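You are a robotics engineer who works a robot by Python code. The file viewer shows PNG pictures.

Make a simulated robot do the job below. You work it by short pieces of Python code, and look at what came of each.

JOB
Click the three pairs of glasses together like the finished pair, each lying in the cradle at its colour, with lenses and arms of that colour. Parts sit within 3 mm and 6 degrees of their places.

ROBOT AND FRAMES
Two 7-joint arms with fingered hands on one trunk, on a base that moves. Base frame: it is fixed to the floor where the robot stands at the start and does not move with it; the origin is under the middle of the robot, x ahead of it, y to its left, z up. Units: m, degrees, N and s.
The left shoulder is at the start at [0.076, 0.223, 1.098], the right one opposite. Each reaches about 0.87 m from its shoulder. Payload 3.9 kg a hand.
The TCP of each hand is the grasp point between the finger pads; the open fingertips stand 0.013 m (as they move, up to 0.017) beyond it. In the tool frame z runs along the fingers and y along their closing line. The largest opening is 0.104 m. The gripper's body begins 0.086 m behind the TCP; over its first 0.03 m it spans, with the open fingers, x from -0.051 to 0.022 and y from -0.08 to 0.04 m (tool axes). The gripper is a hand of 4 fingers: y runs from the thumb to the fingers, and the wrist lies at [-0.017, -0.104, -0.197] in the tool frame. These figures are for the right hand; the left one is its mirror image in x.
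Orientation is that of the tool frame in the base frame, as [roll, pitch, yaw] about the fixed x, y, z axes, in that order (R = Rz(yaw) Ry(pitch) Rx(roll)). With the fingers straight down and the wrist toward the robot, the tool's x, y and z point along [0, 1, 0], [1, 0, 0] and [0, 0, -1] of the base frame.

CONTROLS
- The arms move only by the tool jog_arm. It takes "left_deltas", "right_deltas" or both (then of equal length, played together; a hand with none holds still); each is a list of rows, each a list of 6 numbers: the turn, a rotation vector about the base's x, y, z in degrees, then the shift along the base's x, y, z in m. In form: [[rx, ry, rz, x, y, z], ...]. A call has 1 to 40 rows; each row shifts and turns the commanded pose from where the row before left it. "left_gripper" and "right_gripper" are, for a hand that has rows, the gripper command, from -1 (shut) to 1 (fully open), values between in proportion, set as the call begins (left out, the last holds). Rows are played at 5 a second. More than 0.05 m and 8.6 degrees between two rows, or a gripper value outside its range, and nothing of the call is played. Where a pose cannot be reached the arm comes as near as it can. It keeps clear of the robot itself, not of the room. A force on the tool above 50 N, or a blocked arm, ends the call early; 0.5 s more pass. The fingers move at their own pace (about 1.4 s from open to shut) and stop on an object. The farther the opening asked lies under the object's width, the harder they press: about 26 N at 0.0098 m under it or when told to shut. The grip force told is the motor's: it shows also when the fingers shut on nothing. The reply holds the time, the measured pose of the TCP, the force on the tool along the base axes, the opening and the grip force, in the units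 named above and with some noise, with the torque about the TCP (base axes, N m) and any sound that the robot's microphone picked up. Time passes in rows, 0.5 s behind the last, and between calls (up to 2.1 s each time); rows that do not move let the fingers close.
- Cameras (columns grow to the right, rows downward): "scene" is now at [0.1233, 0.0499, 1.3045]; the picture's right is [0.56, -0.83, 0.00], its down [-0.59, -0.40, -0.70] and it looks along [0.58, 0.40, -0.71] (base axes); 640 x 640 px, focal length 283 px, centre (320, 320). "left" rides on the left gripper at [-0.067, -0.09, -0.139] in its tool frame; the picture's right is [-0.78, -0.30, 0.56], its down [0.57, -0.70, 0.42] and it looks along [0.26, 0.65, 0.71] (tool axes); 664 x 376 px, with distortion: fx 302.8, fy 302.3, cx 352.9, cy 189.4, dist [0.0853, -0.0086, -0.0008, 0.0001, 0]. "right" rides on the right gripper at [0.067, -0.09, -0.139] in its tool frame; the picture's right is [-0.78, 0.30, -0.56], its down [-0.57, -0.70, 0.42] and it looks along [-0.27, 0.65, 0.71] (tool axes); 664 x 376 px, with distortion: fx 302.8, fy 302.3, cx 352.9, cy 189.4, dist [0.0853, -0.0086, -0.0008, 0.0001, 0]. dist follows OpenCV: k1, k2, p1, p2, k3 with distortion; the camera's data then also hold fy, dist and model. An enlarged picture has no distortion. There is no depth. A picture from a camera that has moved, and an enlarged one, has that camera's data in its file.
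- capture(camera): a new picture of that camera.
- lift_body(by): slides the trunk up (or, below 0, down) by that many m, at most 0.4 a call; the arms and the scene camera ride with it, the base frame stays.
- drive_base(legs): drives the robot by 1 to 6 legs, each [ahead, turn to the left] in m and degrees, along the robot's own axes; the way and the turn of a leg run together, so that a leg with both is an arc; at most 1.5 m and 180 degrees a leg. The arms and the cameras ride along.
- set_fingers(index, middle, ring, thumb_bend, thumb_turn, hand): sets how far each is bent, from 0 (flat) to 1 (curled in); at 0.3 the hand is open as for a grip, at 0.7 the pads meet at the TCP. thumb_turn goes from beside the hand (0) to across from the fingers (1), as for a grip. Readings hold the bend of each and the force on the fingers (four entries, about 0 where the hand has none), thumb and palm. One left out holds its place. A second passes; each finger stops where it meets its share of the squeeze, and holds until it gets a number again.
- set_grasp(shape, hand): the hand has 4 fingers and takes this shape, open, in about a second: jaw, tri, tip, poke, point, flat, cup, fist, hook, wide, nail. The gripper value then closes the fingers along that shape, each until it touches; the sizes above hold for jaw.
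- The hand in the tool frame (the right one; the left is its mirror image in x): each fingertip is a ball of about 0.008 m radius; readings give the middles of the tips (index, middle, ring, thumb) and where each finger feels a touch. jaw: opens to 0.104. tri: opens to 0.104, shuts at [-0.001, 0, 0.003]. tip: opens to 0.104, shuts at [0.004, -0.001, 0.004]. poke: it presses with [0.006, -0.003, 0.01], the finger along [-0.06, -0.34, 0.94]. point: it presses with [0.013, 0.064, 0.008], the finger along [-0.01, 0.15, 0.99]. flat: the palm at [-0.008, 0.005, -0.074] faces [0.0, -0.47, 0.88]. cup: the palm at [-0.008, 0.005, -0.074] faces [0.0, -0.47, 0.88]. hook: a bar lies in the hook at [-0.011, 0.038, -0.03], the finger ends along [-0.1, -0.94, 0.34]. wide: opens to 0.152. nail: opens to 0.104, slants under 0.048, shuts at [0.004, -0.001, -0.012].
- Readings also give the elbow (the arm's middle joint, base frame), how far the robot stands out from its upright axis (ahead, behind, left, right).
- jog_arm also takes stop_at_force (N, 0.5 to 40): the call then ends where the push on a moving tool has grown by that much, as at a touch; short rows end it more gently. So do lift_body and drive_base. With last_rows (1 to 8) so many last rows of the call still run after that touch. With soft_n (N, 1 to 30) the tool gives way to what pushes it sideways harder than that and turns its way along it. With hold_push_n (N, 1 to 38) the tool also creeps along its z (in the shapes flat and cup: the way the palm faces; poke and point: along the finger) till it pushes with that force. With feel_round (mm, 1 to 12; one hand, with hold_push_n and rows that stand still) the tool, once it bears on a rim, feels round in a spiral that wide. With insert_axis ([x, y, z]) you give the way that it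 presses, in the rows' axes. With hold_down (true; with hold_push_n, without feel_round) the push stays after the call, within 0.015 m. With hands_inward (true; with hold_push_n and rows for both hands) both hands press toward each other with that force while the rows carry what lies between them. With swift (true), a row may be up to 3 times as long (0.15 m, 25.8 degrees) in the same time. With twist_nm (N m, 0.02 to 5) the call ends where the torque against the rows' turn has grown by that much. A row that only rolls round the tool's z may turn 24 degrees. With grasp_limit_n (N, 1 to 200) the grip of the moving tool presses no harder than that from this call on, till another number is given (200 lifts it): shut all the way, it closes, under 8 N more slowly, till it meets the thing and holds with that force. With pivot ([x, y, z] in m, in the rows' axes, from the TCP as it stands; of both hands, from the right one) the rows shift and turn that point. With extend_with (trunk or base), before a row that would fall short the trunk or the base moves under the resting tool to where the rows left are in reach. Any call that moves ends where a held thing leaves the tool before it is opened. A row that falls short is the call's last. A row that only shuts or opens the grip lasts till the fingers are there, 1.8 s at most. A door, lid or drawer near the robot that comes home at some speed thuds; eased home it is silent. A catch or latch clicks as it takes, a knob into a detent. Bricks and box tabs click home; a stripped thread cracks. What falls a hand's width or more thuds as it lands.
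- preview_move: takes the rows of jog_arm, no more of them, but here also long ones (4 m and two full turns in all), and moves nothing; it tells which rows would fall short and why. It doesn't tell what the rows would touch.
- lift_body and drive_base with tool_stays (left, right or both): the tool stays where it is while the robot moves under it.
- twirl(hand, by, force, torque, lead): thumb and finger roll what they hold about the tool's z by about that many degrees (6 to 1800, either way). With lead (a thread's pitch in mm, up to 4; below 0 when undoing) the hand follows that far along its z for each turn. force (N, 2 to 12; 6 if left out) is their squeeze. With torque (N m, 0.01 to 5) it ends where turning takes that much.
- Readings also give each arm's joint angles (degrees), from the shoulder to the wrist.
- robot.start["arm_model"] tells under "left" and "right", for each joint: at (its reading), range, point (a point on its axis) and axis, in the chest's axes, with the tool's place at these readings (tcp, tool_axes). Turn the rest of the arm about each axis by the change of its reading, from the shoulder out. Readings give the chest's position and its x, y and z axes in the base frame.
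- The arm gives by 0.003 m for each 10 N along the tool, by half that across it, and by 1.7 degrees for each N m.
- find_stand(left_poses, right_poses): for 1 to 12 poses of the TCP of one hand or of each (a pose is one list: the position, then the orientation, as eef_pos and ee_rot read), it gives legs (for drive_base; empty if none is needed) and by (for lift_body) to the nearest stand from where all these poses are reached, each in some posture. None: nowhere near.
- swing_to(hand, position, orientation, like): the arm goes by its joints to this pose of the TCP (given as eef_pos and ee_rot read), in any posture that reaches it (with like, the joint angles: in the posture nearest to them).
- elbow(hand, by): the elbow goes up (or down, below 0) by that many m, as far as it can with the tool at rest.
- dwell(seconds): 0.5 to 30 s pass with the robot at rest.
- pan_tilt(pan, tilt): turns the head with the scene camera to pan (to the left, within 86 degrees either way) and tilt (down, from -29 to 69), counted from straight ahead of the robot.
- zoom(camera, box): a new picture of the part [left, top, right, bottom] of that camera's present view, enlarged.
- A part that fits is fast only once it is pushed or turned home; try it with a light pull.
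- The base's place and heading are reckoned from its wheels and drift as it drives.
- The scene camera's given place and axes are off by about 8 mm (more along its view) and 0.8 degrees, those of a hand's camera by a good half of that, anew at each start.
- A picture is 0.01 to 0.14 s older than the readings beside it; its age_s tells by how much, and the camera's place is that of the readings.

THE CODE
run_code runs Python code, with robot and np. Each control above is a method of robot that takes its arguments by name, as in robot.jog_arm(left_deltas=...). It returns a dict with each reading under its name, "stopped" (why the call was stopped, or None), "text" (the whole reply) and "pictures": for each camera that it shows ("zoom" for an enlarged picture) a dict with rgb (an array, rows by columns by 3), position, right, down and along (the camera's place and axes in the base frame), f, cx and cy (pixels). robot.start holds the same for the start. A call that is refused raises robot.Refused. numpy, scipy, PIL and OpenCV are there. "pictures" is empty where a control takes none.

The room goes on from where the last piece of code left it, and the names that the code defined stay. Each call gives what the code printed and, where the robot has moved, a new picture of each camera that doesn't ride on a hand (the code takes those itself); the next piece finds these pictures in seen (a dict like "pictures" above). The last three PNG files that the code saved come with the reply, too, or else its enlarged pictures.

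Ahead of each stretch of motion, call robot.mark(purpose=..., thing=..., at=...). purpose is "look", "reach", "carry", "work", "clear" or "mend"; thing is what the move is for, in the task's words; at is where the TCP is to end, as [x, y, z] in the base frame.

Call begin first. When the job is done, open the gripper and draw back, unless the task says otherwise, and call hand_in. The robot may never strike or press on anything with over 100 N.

Request:
begin()

```text
The code runs in /workdir/runs/start0.
time: 0.0
left_eef_pos: [0.4811, 0.3913, 1.0516]
left_ee_rot: [180.0, -0.1, 90.0]
left_wrist_force: [-0.7, 0.8, -0.7]
left_ft_torque: [0.0, -0.02, 0.0]
left_gripper_width: 0.1038
left_grip_force: 0.0
left_shape: jaw
left_bend: [0.3, 0.3, 0.3, 0.3, 0.98]
left_finger forces: [0.0, 0.0, 0.0, 0.1, 0.0, 0.0]
left_fingertips: [[-0.0122, 0.0595, 0.0025], [0.0111, 0.06, 0.0043], [0.0351, 0.0602, -0.0001], [-0.0004, -0.0596, 0.0007]]
left_joint angles: [16.4, 59.8, 22.9, 127.2, 64.2, -106.4, 26.0]
left_elbow: [0.1611, 0.4727, 0.9769]
right_eef_pos: [0.5048, -0.0175, 1.0672]
right_ee_rot: [-180.0, 0.0, 90.0]
right_wrist_force: [0.4, 0.6, -0.2]
right_ft_torque: [-0.02, 0.01, 0.02]
right_gripper_width: 0.1036
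right_grip_force: 0.1
right_shape: jaw
right_bend: [0.3, 0.3, 0.3, 0.3, 0.98]
right_finger forces: [0.0, 0.1, 0.0, 0.0, 0.1, 0.1]
right_fingertips: [[0.0122, 0.0588, 0.0028], [-0.0113, 0.0599, 0.0041], [-0.0347, 0.0588, 0.0002], [-0.0004, -0.0598, 0.0007]]
right_joint angles: [79.1, 49.1, -49.2, 126.0, 64.0, -105.6, 83.4]
right_elbow: [0.3452, -0.3554, 1.124]
trunk travel left (down, up): [-0.55, 0.39]
robot x, y, heading: [-0.0015, -0.0016, -0.0]
stands out: [0.582, 0.235, 0.553, 0.425]
chest position: [0.0011, -0.0007, 1.0972]
chest axes: [[1.0, 0.0, -0.0002], [0.0, 1.0, -0.0001], [0.0002, 0.0001, 1.0]]
head pan, tilt: [34.3, 45.3]
at 0 s; pictures: scene
```

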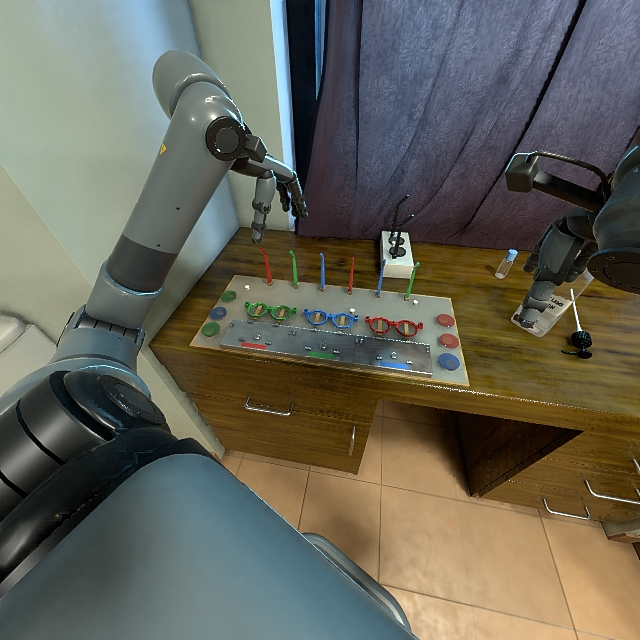

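```python
import numpy as np, cv2
from PIL import Image
print(robot.start.keys())
print({k:v for k,v in robot.start['pictures']['scene'].items() if k!='rgb'})
print(robot.start['arm_model'])
def save(p,name):
    Image.fromarray(p['rgb']).save(name)
z1=robot.zoom(camera='scene',box=[180,170,490,480])['pictures']['zoom']; save(z1,'z1.png'); print(z1['rgb'].shape,{k:v for k,v in z1.items() if k!='rgb'})
z2=robot.zoom(camera='scene',box=[345,185,450,290])['pictures']['zoom']; save(z2,'z2.png')
z3=robot.zoom(camera='scene',box=[190,240,330,380])['pictures']['zoom']; save(z3,'z3.png')
```

```text
dict_keys(['stopped', 'text', 'time', 'left_eef_pos', 'left_ee_rot', 'left_wrist_force', 'left_ft_torque', 'left_gripper_width', 'left_grip_force', 'left_shape', 'left_bend', 'left_finger forces', 'left_fingertips', 'left_joint angles', 'left_elbow', 'right_eef_pos', 'right_ee_rot', 'right_wrist_force', 'right_ft_torque', 'right_gripper_width', 'right_grip_force', 'right_shape', 'right_bend', 'right_finger forces', 'right_fingertips', 'right_joint angles', 'right_elbow', 'trunk travel left (down, up)', 'robot x, y, heading', 'stands out', 'chest position', 'chest axes', 'head pan, tilt', 'pictures', 'arm_model'])
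{'position': array([0.1233, 0.0499, 1.3045]), 'right': array([ 0.5628, -0.8266,  0.    ]), 'down': array([-0.5874, -0.4   , -0.7035]), 'along': array([ 0.5815,  0.396 , -0.7107]), 'f': 282.7, 'cx': 320.0, 'cy': 320.0, 'age_s': 0.03}
{'left': {'at': [16.38, 59.84, 22.94, 127.23, 64.23, -106.42, 26.01], 'range': [[-66.0, 170.0], [-23.0, 147.0], [-147.0, 147.0], [2.0, 144.0], [-164.0, 164.0], [-115.0, 115.0], [-172.0, 172.0]], 'point': [[0.0698, 0.1534, 0.0001], [0.0756, 0.2227, 0.0009], [0.0936, 0.2969, -0.0402], [0.1597, 0.4738, -0.119], [0.2358, 0.4504, -0.0386], [0.3775, 0.4083, 0.1501], [0.4106, 0.4083, 0.1062]], 'axis': [[0.0, -0.9553, -0.2956], [0.9594, -0.0834, 0.2696], [-0.2075, -0.8559, 0.4737], [0.55, -0.5026, -0.667], [-0.5185, 0.4206, -0.7445], [-0.3504, -0.8987, -0.2637], [-0.6016, 0.0002, 0.7988]], 'slides': [False, False, False, False, False, False, False], 'tcp': [0.4819, 0.3914, -0.0464], 'tool_axes': [[0.0001, 1.0, -0.0002], [1.0, -0.0001, -0.0002], [-0.0002, -0.0002, -1.0]]}, 'right': {'at': [79.11, 49.14, -49.22, 126.02, 64.04, -105.55, 83.38], 'range': [[-66.0, 170.0], [-23.0, 147.0], [-147.0, 147.0], [2.0, 144.0], [-164.0, 164.0], [-115.0, 115.0], [-172.0, 172.0]], 'point': [[0.0698, -0.1537, 0.0001], [0.09, -0.2182, 0.016], [0.1623, -0.2662, 0.0163], [0.3463, -0.3549, 0.0274], [0.3676, -0.2502, 0.0643], [0.3998, -0.0356, 0.1664], [0.4329, -0.0356, 0.1225]], 'axis': [[0.0, -0.9554, 0.2954], [-0.1888, -0.2901, -0.9382], [0.8332, -0.553, 0.0033], [-0.1965, -0.2905, 0.9365], [-0.0719, 0.9568, 0.2817], [0.7932, -0.1164, 0.5978], [0.6019, 0.0001, -0.7986]], 'slides': [False, False, False, False, False, False, False], 'tcp': [0.5043, -0.0187, -0.0301], 'tool_axes': [[0.0009, 1.0, 0.0008], [1.0, -0.0009, 0.0001], [0.0001, 0.0008, -1.0]]}}
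(640, 640, 3) {'position': array([0.1233, 0.0499, 1.3045]), 'right': array([ 0.5628, -0.8266,  0.    ]), 'down': array([-0.5874, -0.4   , -0.7035]), 'along': array([ 0.5815,  0.396 , -0.7107]), 'f': 583.6, 'cx': 289.0, 'cy': 309.7, 'age_s': 0.03}
at 0 s; pictures: z1.png, z2.png, z3.png
```

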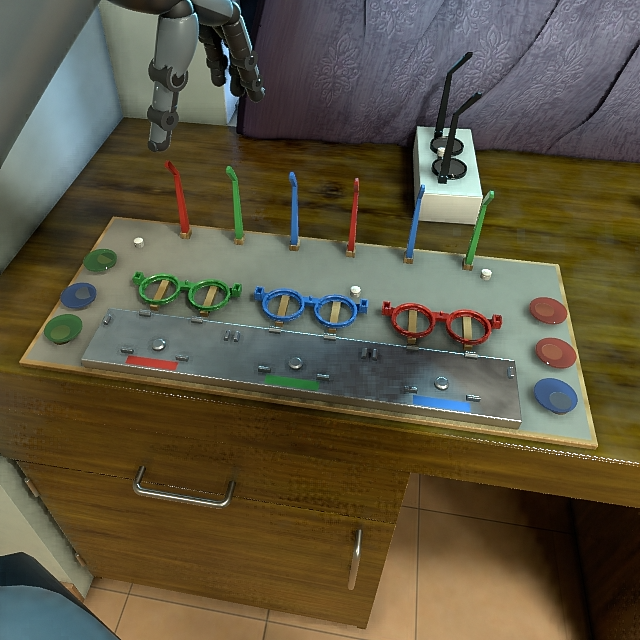

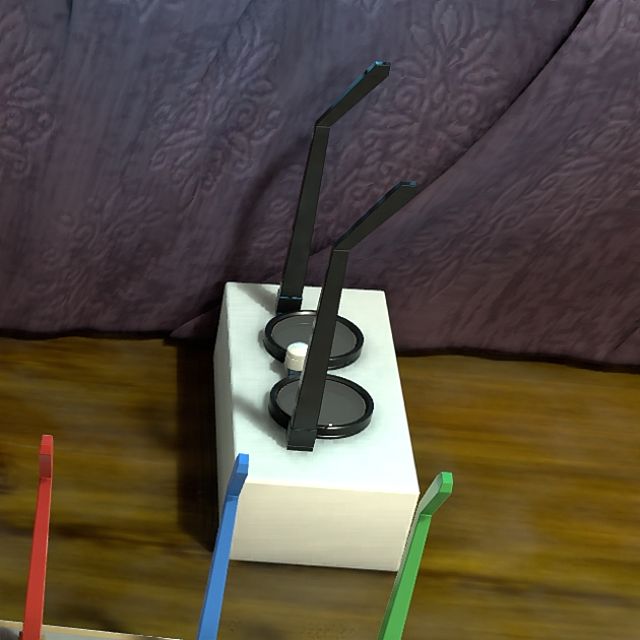

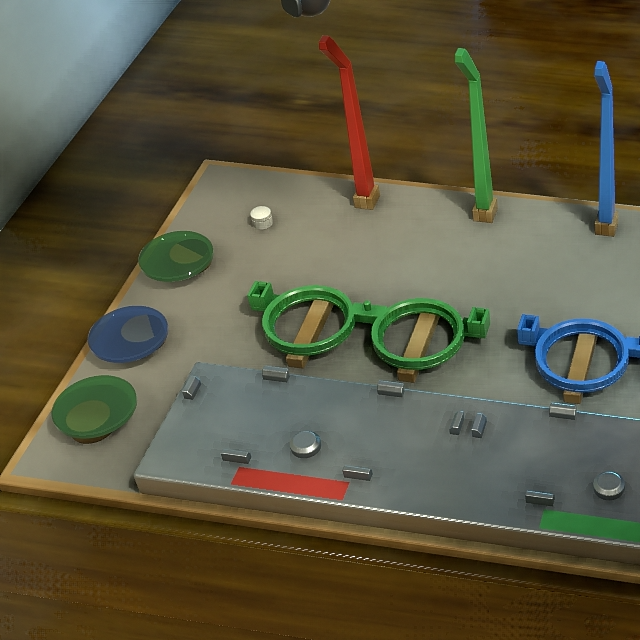

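```python
def zm(cam,box,name):
    z=robot.zoom(camera=cam,box=box)['pictures']['zoom']; save(z,name); return z
z4=zm('scene',[290,270,400,380],'z4.png')
z5=zm('scene',[365,280,475,390],'z5.png')
z6=zm('scene',[375,225,420,270],'z6.png')
```

```text
at 0 s; pictures: z4.png, z5.png, z6.png
```

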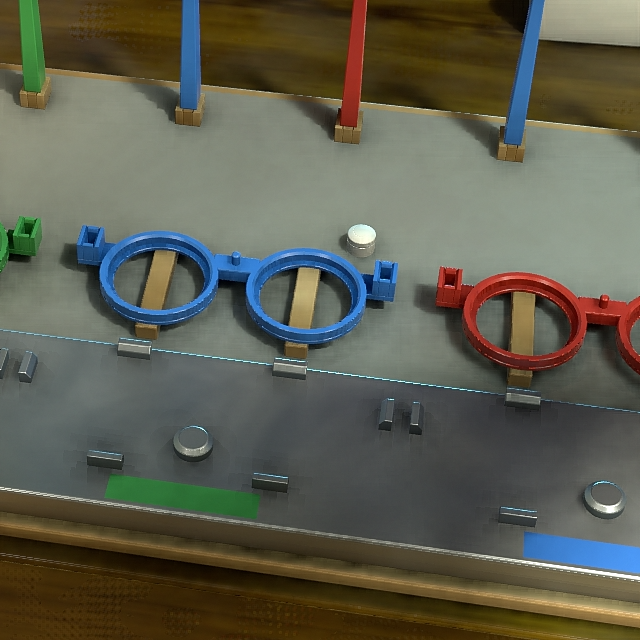

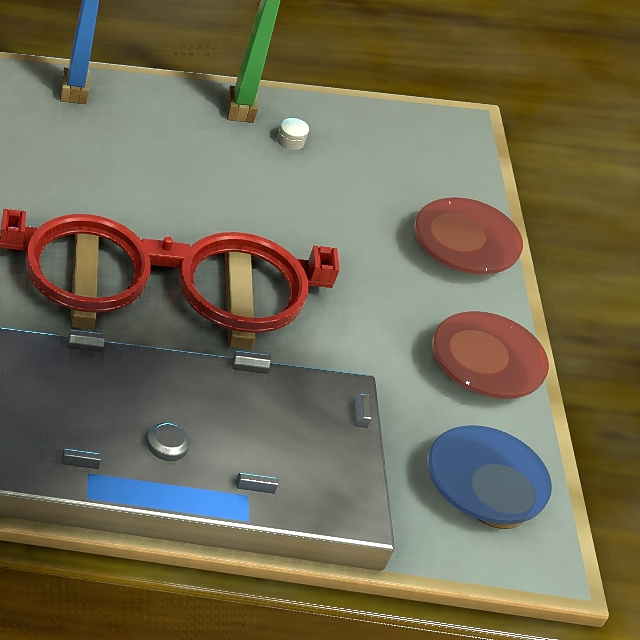

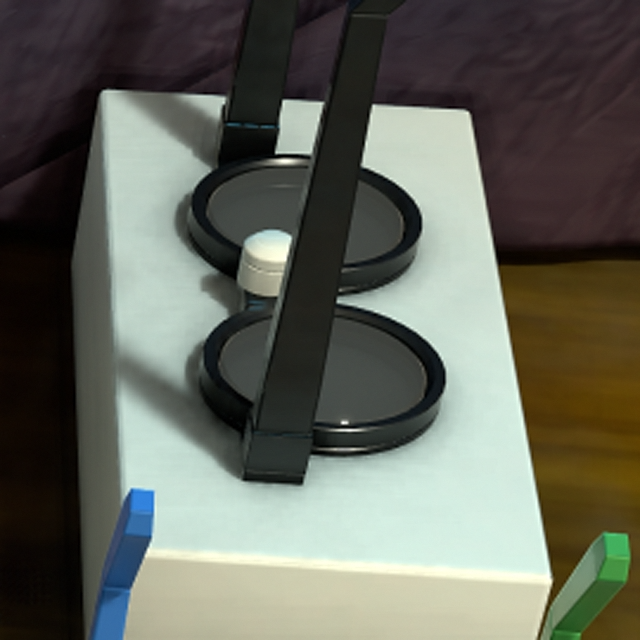

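```python
pl=robot.capture(camera='left')['pictures']['left']; save(pl,'pl.png')
pr=robot.capture(camera='right')['pictures']['right']; save(pr,'pr.png')
print({k:v for k,v in pl.items() if k!='rgb'})
print({k:v for k,v in pr.items() if k!='rgb'})
z7=zm('scene',[245,230,430,310],'z7.png')
```

```text
{'position': array([0.393 , 0.3263, 1.1896]), 'right': array([-0.2967, -0.7755, -0.5572]), 'down': array([-0.7014,  0.5729, -0.424 ]), 'along': array([ 0.6481,  0.265 , -0.714 ]), 'f': 302.8, 'cx': 352.9, 'cy': 189.4, 'fy': 302.3, 'dist': array([ 0.0853, -0.0086, -0.0008,  0.0001,  0.    ]), 'model': 'radial', 'age_s': 0.031}
{'position': array([0.4148, 0.0475, 1.2056]), 'right': array([ 0.295 , -0.7771,  0.556 ]), 'down': array([-0.7014, -0.5713, -0.4264]), 'along': array([ 0.6489, -0.2642, -0.7135]), 'f': 302.8, 'cx': 352.9, 'cy': 189.4, 'fy': 302.3, 'dist': array([ 0.0853, -0.0086, -0.0008,  0.0001,  0.    ]), 'model': 'radial', 'age_s': 0.025}
at 0 s; pictures: pl.png, pr.png, z7.png
```

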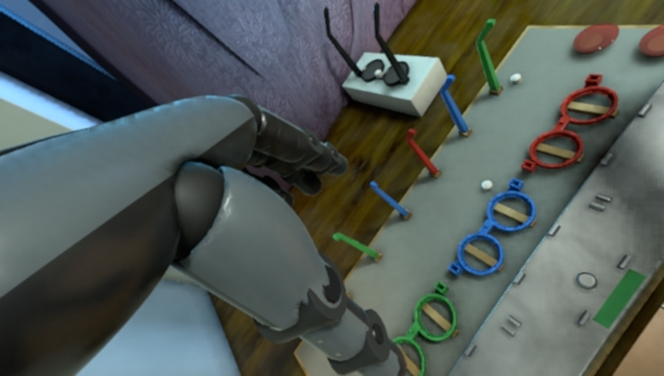

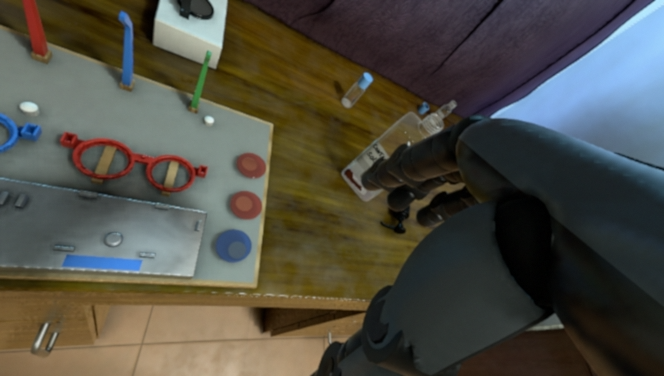

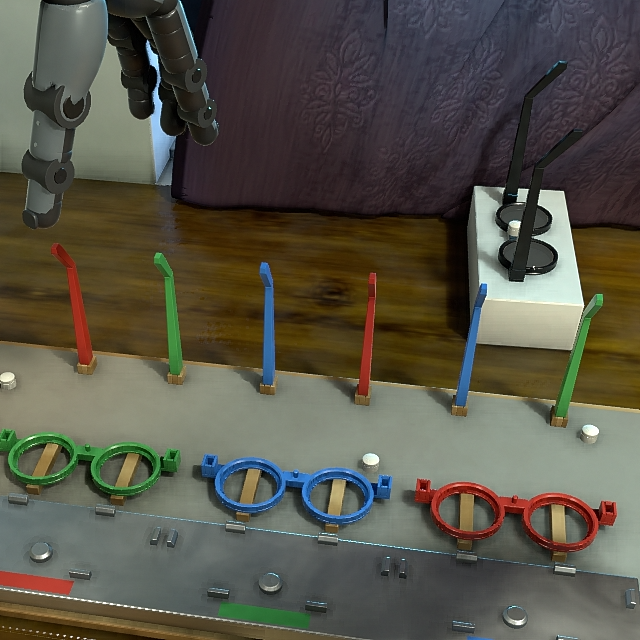

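```python
l1=zm('left',[310,0,460,130],'l1.png')
l2=zm('left',[420,130,580,290],'l2.png')
l3=zm('left',[500,10,664,180],'l3.png')
print(l1['rgb'].shape,{k:v for k,v in l1.items() if k!='rgb'})
```

```text
(377, 664, 3) {'position': array([0.393 , 0.3263, 1.1896]), 'right': array([-0.2967, -0.7755, -0.5572]), 'down': array([-0.7014,  0.5729, -0.424 ]), 'along': array([ 0.6481,  0.265 , -0.714 ]), 'f': 912.3, 'cx': 237.2, 'cy': 553.4, 'age_s': 0.031}
at 0 s; pictures: l1.png, l2.png, l3.png
```

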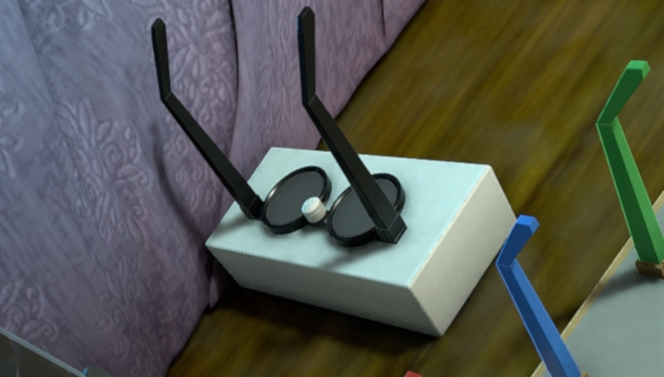

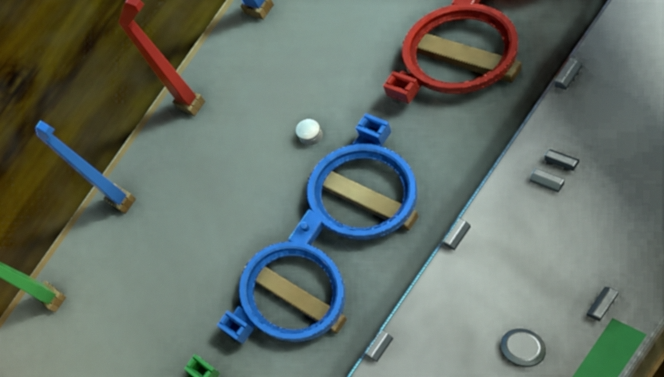

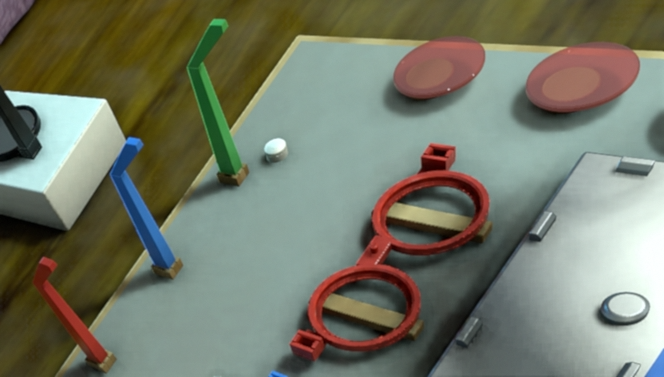

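```python
r1=zm('right',[0,0,290,290],'r1.png')
r2=zm('right',[50,100,220,270],'r2.png')
r3=zm('right',[170,130,310,300],'r3.png')
```

```text
at 0 s; pictures: r1.png, r2.png, r3.png
```

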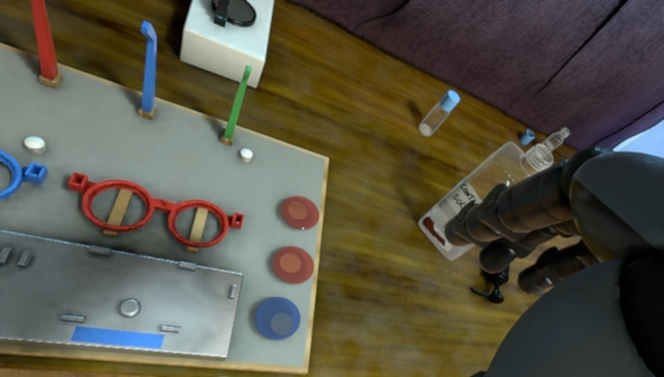

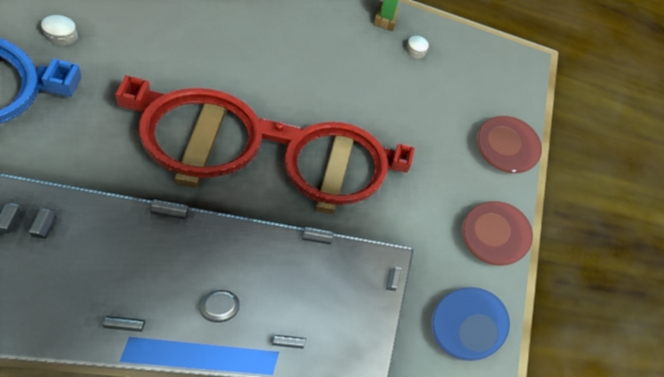

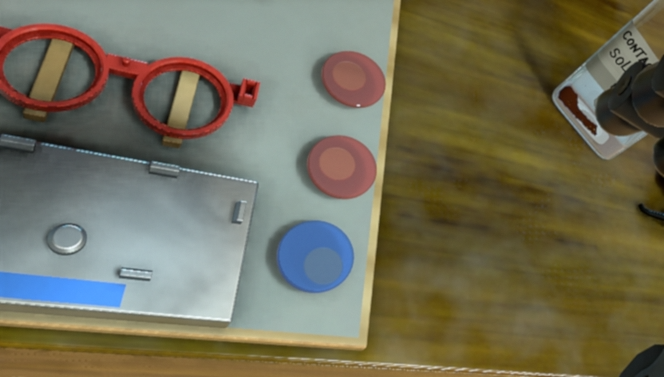

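```python
def ray(p,u,v):
    if 'dist' in p and p.get('dist') is not None:
        K=np.array([[p['f'],0,p['cx']],[0,p['fy'],p['cy']],[0,0,1]])
        x,y=cv2.undistortPoints(np.array([[[u,v]]],float),K,np.array(p['dist']))[0,0]
    else:
        x=(u-p['cx'])/p['f']; y=(v-p['cy'])/p['f']
    d=p['along']+x*p['right']+y*p['down']
    return np.array(p['position']),d/np.linalg.norm(d)
def proj(p,X):
    X=np.atleast_2d(np.array(X,float))-p['position']
    z=X@p['along']; x=X@p['right']/z; y=X@p['down']/z
    if 'dist' in p and p.get('dist') is not None:
        k1,k2,p1,p2,k3=p['dist']; r2=x*x+y*y; s=1+k1*r2+k2*r2*r2+k3*r2**3
        x,y=x*s+2*p1*x*y+p2*(r2+2*x*x), y*s+p1*(r2+2*y*y)+2*p2*x*y
        return np.stack([p['cx']+p['f']*x,p['cy']+p['fy']*y],1)
    return np.stack([p['cx']+p['f']*x,p['cy']+p['f']*y],1)
def tri(*obs):
    A=np.zeros((3,3));b=np.zeros(3);rs=[]
    for p,u,v in obs:
        o,d=ray(p,u,v);M=np.eye(3)-np.outer(d,d);A+=M;b+=M@o;rs.append((o,M))
    X=np.linalg.solve(A,b)
    return X,[round(float(np.linalg.norm(M@(X-o)))*1000,1) for o,M in rs]
def onz(p,u,v,z):
    o,d=ray(p,u,v);return o+d*(z-o[2])/d[2]
np.set_printoptions(precision=4,suppress=True,linewidth=150)
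print('tray far right',tri((z5,498,105),(l3,298,36),(r2,558,51)))
print('tray near right',tri((z5,608,614),(r3,366,346)))
print('plate far right',tri((z5,375,376),(l3,584,153),(r2,412,248)))
print('btn blue',tri((z5,169,436),(l3,626,305),(r2,219,304)))
print('cap3',tri((z5,294,127),(l3,275,146),(r2,418,44)))
print('cap2',tri((z4,361,234),(l2,307,128),(r2,57,24)))
print('red pin',tri((z5,168,239),(l3,373,248),(r2,278,125)))
print('blue lens',tri((z5,489,474),(r2,471,324)))
print('red lens1',tri((z5,468,235),(l3,439,67),(r2,509,143)))
print('green tip',tri((z2,445,477),(l3,218,22),(r1,249,67)))
print('blue tip',tri((z2,243,457),(l3,134,141),(r1,146,23)))
print('btn green',tri((z4,193,438),(l2,523,346)))
```

```text
tray far right (array([0.8313, 0.0854, 0.773 ]), [6.3, 2.7, 7.4])
tray near right (array([ 0.5436, -0.028 ,  0.8109]), [2.3, 2.3])
plate far right (array([0.6101, 0.0769, 0.7931]), [6.4, 4.5, 8.3])
btn blue (array([0.5291, 0.1312, 0.8016]), [6.1, 4.9, 8.6])
cap3 (array([0.7456, 0.1601, 0.7847]), [6.3, 3.4, 8.1])
cap2 (array([0.6157, 0.2877, 0.7882]), [6.3, 4.5, 8.0])
red pin (array([0.6296, 0.1763, 0.7975]), [6.9, 4.4, 8.4])
blue lens (array([0.5683, 0.0239, 0.8233]), [2.3, 2.3])
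red lens1 (array([0.7156, 0.0701, 0.7891]), [6.0, 3.3, 7.5])
green tip (array([0.7318, 0.1797, 0.9117]), [4.6, 1.8, 5.6])
blue tip (array([0.6967, 0.2524, 0.9131]), [5.3, 2.3, 5.5])
btn green (array([0.4673, 0.2799, 0.8024]), [3.9, 3.9])
at 0 s; pictures: none, as the robot has not moved
```

```python
import time
def zc(cam,X,w,name=None,base=None):
    p=base if base is not None else robot.capture(camera=cam)['pictures'][cam]
    u,v=proj(p,X)[0]
    H,W=p['rgb'].shape[:2]; h=w*H/W
    u=min(max(u,w/2),W-w/2); v=min(max(v,h/2),H-h/2)
    z=robot.zoom(camera=cam,box=[u-w/2,v-h/2,u+w/2,v+h/2])['pictures']['zoom']
    if name: save(z,name)
    return z
def big(z,name,s=2):
    Image.fromarray(cv2.resize(z['rgb'],None,fx=s,fy=s,interpolation=cv2.INTER_CUBIC)).save(name)
a=robot.zoom(camera='left',box=[440,220,550,282])['pictures']['zoom']; big(a,'a.png')
b=robot.zoom(camera='right',box=[50,120,160,182])['pictures']['zoom']; big(b,'b.png')
c=robot.zoom(camera='left',box=[325,30,435,92])['pictures']['zoom']; big(c,'c.png')
```

```text
at 0 s; pictures: a.png, b.png, c.png
```

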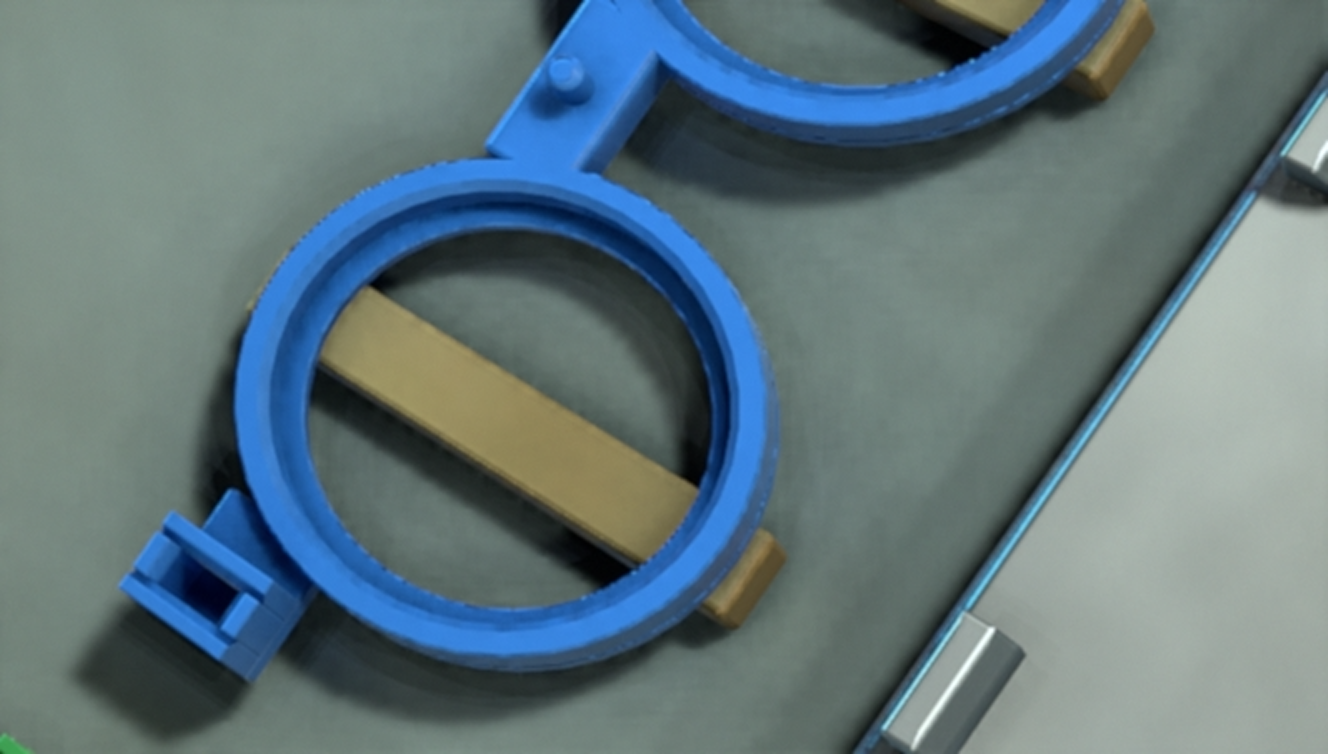

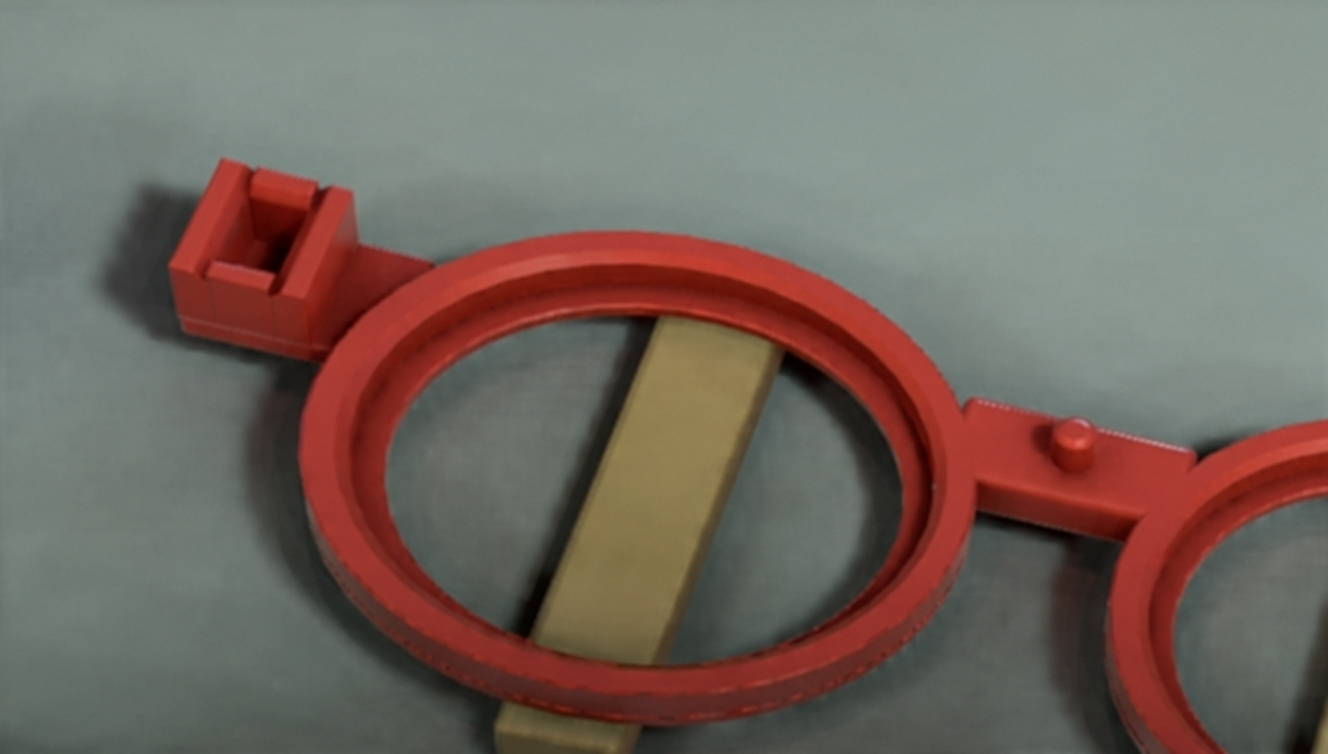

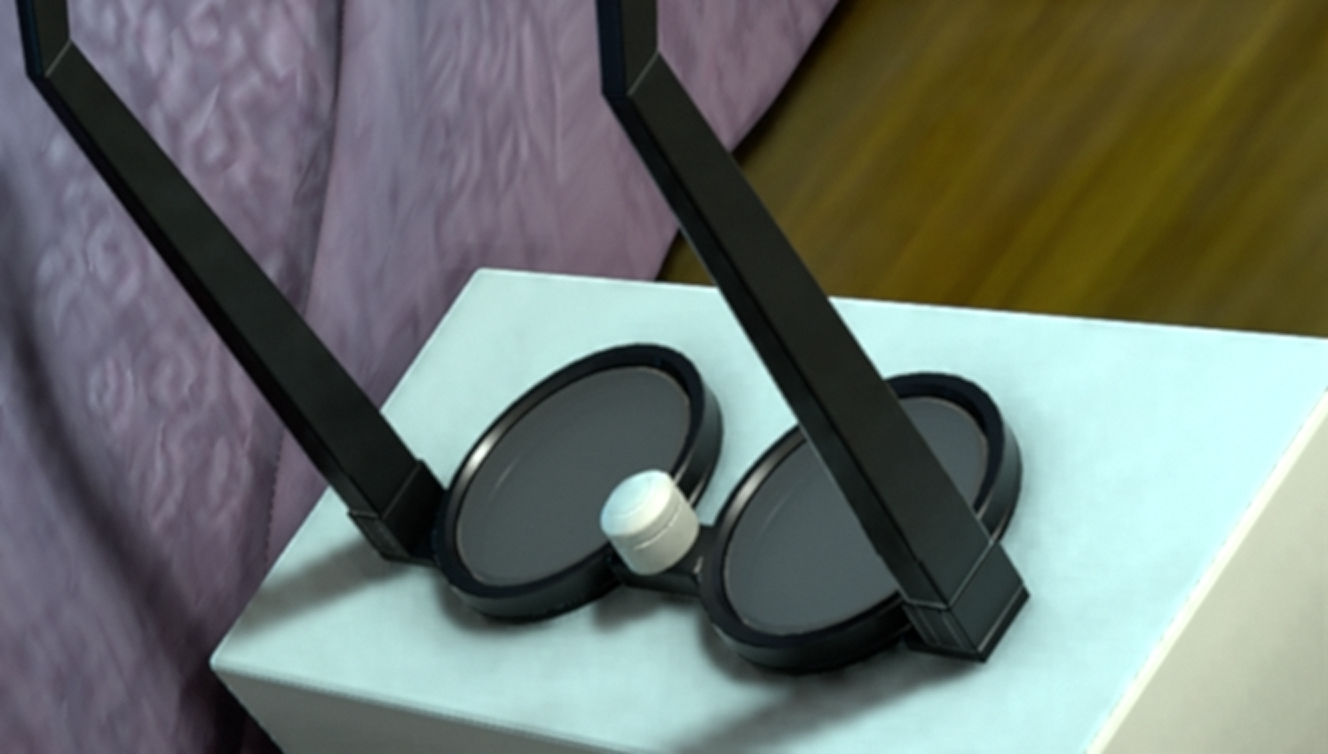

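```python
from scipy.spatial.transform import Rotation as Rot
def TR(r,h):
    return np.array(r[h+'_eef_pos'],float), Rot.from_euler('xyz',r[h+'_ee_rot'],degrees=True).as_matrix()
def tips(r,h):
    t,R=TR(r,h); return t+np.array(r[h+'_fingertips'])@R.T
def overlay(z,pts,name,rad=None,s=2,col=(255,255,0),polys=()):
    im=cv2.resize(z['rgb'],None,fx=s,fy=s,interpolation=cv2.INTER_CUBIC).copy()
    for X in (np.atleast_2d(pts) if len(pts) else []):
        u,v=(proj(z,X)[0]+0.5)*s-0.5
        if abs(u)>1e4 or abs(v)>1e4: continue
        cv2.drawMarker(im,(int(round(u)),int(round(v))),col,cv2.MARKER_CROSS,8,1)
        if rad:
            rr=rad*z['f']/((X-z['position'])@z['along'])*s
            cv2.circle(im,(int(round(u)),int(round(v))),int(rr),col,1,cv2.LINE_AA)
    for P in polys:
        q=(proj(z,P)+0.5)*s-0.5
        cv2.polylines(im,[np.round(q*16).astype(np.int32)],False,col,1,cv2.LINE_AA,4)
    Image.fromarray(im).save(name); return im
S0=robot.start
a=robot.zoom(camera='left',box=[150,90,654,376])['pictures']['zoom']; overlay(a,tips(S0,'left'),'a.png',0.008)
b=robot.zoom(camera='right',box=[150,90,654,376])['pictures']['zoom']; overlay(b,tips(S0,'right'),'b.png',0.008)
c=robot.zoom(camera='scene',box=[215,135,335,255])['pictures']['zoom']; overlay(c,tips(S0,'left'),'c.png',0.008)
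print(S0['left_eef_pos'],S0['left_ee_rot'],S0['left_fingertips'])
```

```text
[0.4811, 0.3913, 1.0516] [180.0, -0.1, 90.0] [[-0.0122, 0.0595, 0.0025], [0.0111, 0.06, 0.0043], [0.0351, 0.0602, -0.0001], [-0.0004, -0.0596, 0.0007]]
at 0 s; pictures: a.png, b.png, c.png
```

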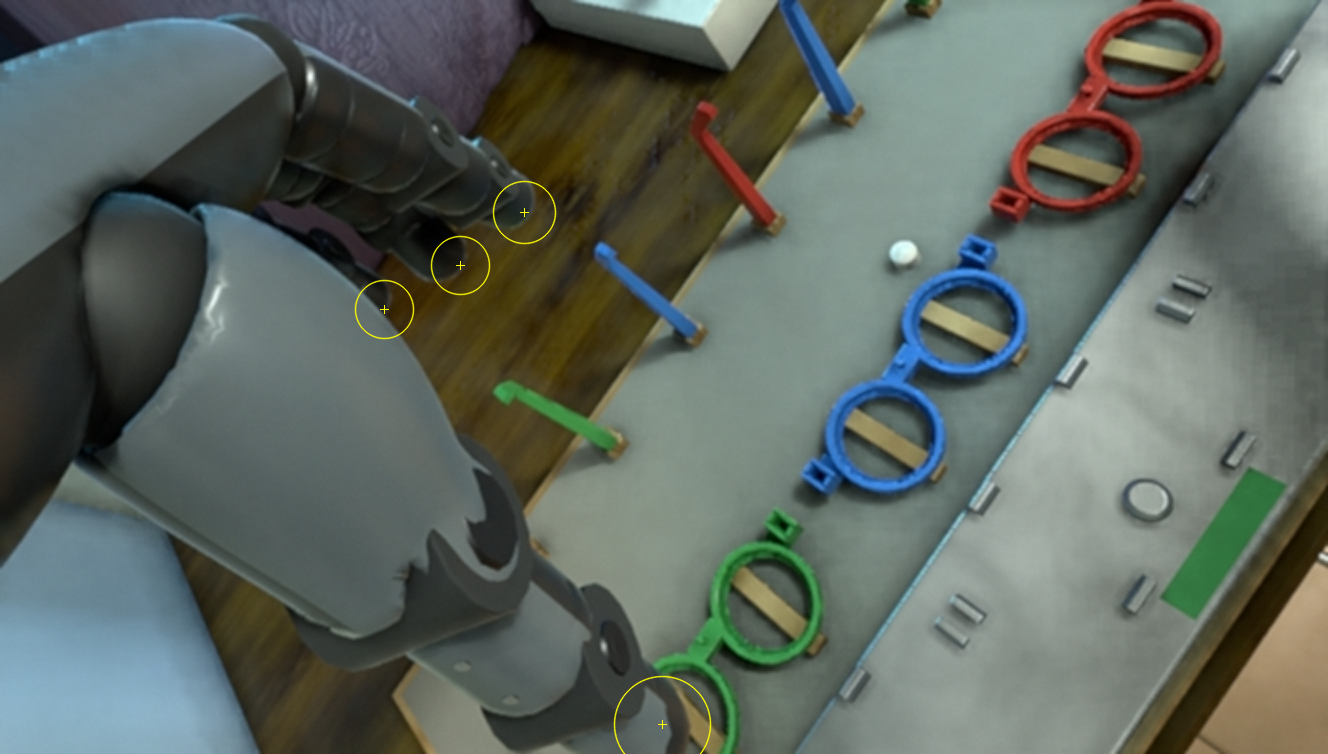

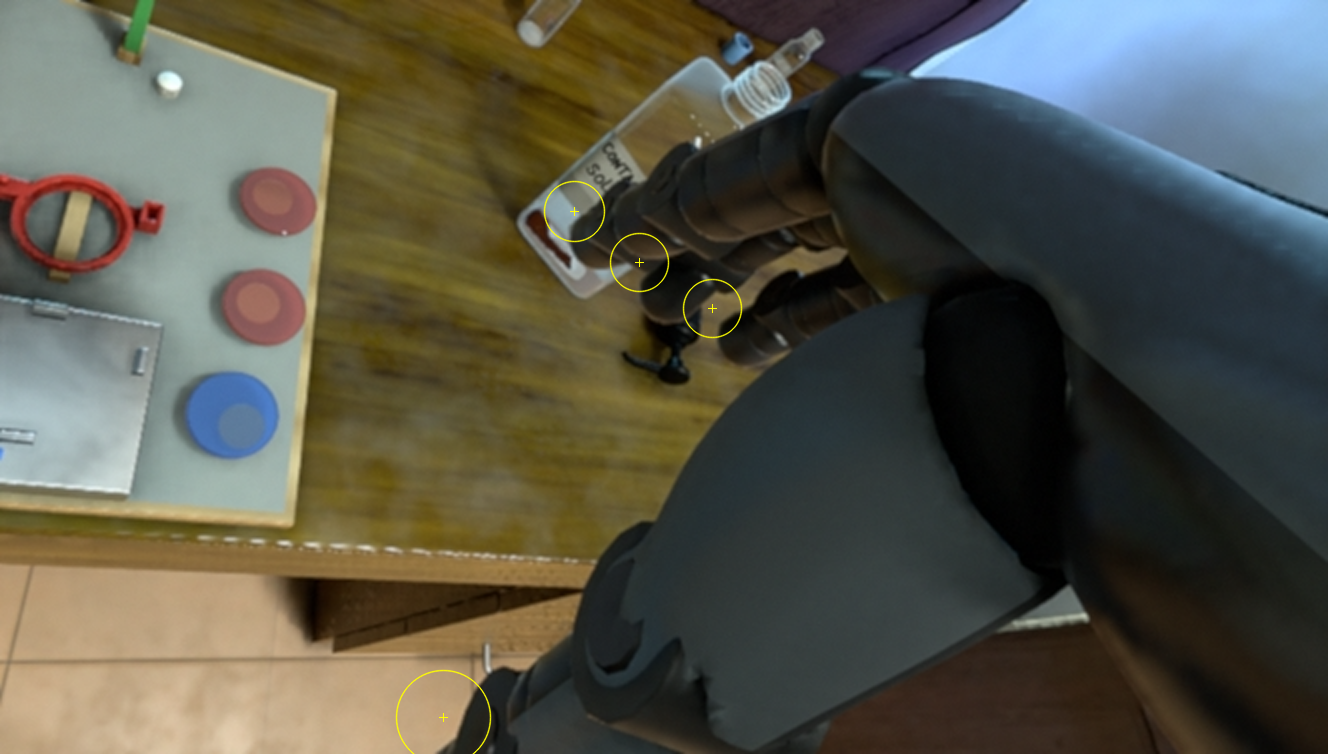

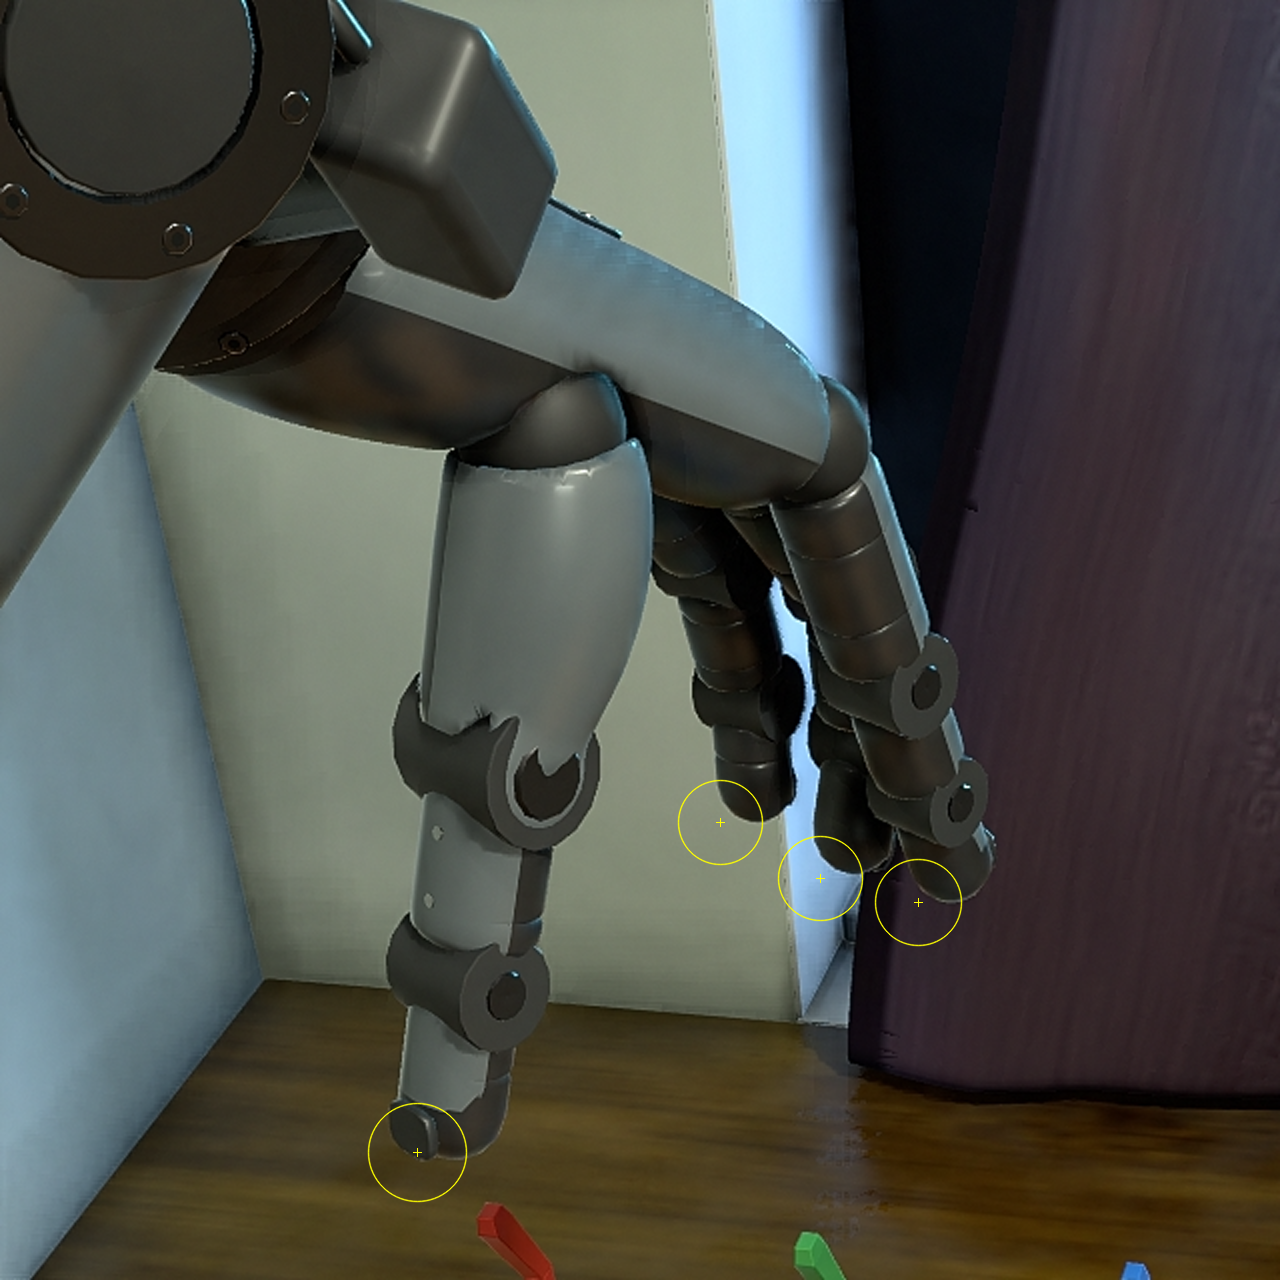

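```python
def grid(z,name,s=2,step=50,pts=(),rad=None,gamma=1.0,polys=()):
    rgb=z['rgb']
    if gamma!=1: rgb=(255*(rgb/255.)**gamma).astype(np.uint8)
    z2=dict(z); z2['rgb']=rgb
    im=overlay(z2,pts,name,rad,s,polys=polys)
    return im
tl=tips(S0,'left'); tr=tips(S0,'right')
fa=robot.zoom(camera='left',box=[275,138,385,200])['pictures']['zoom']; grid(fa,'a.png',gamma=0.6)
fb=robot.zoom(camera='right',box=[350,160,470,228])['pictures']['zoom']; grid(fb,'b.png',gamma=0.6)
fc=robot.zoom(camera='scene',box=[245,185,315,255])['pictures']['zoom']; grid(fc,'c.png',gamma=0.6)
```

```text
at 0 s; pictures: a.png, b.png, c.png
```

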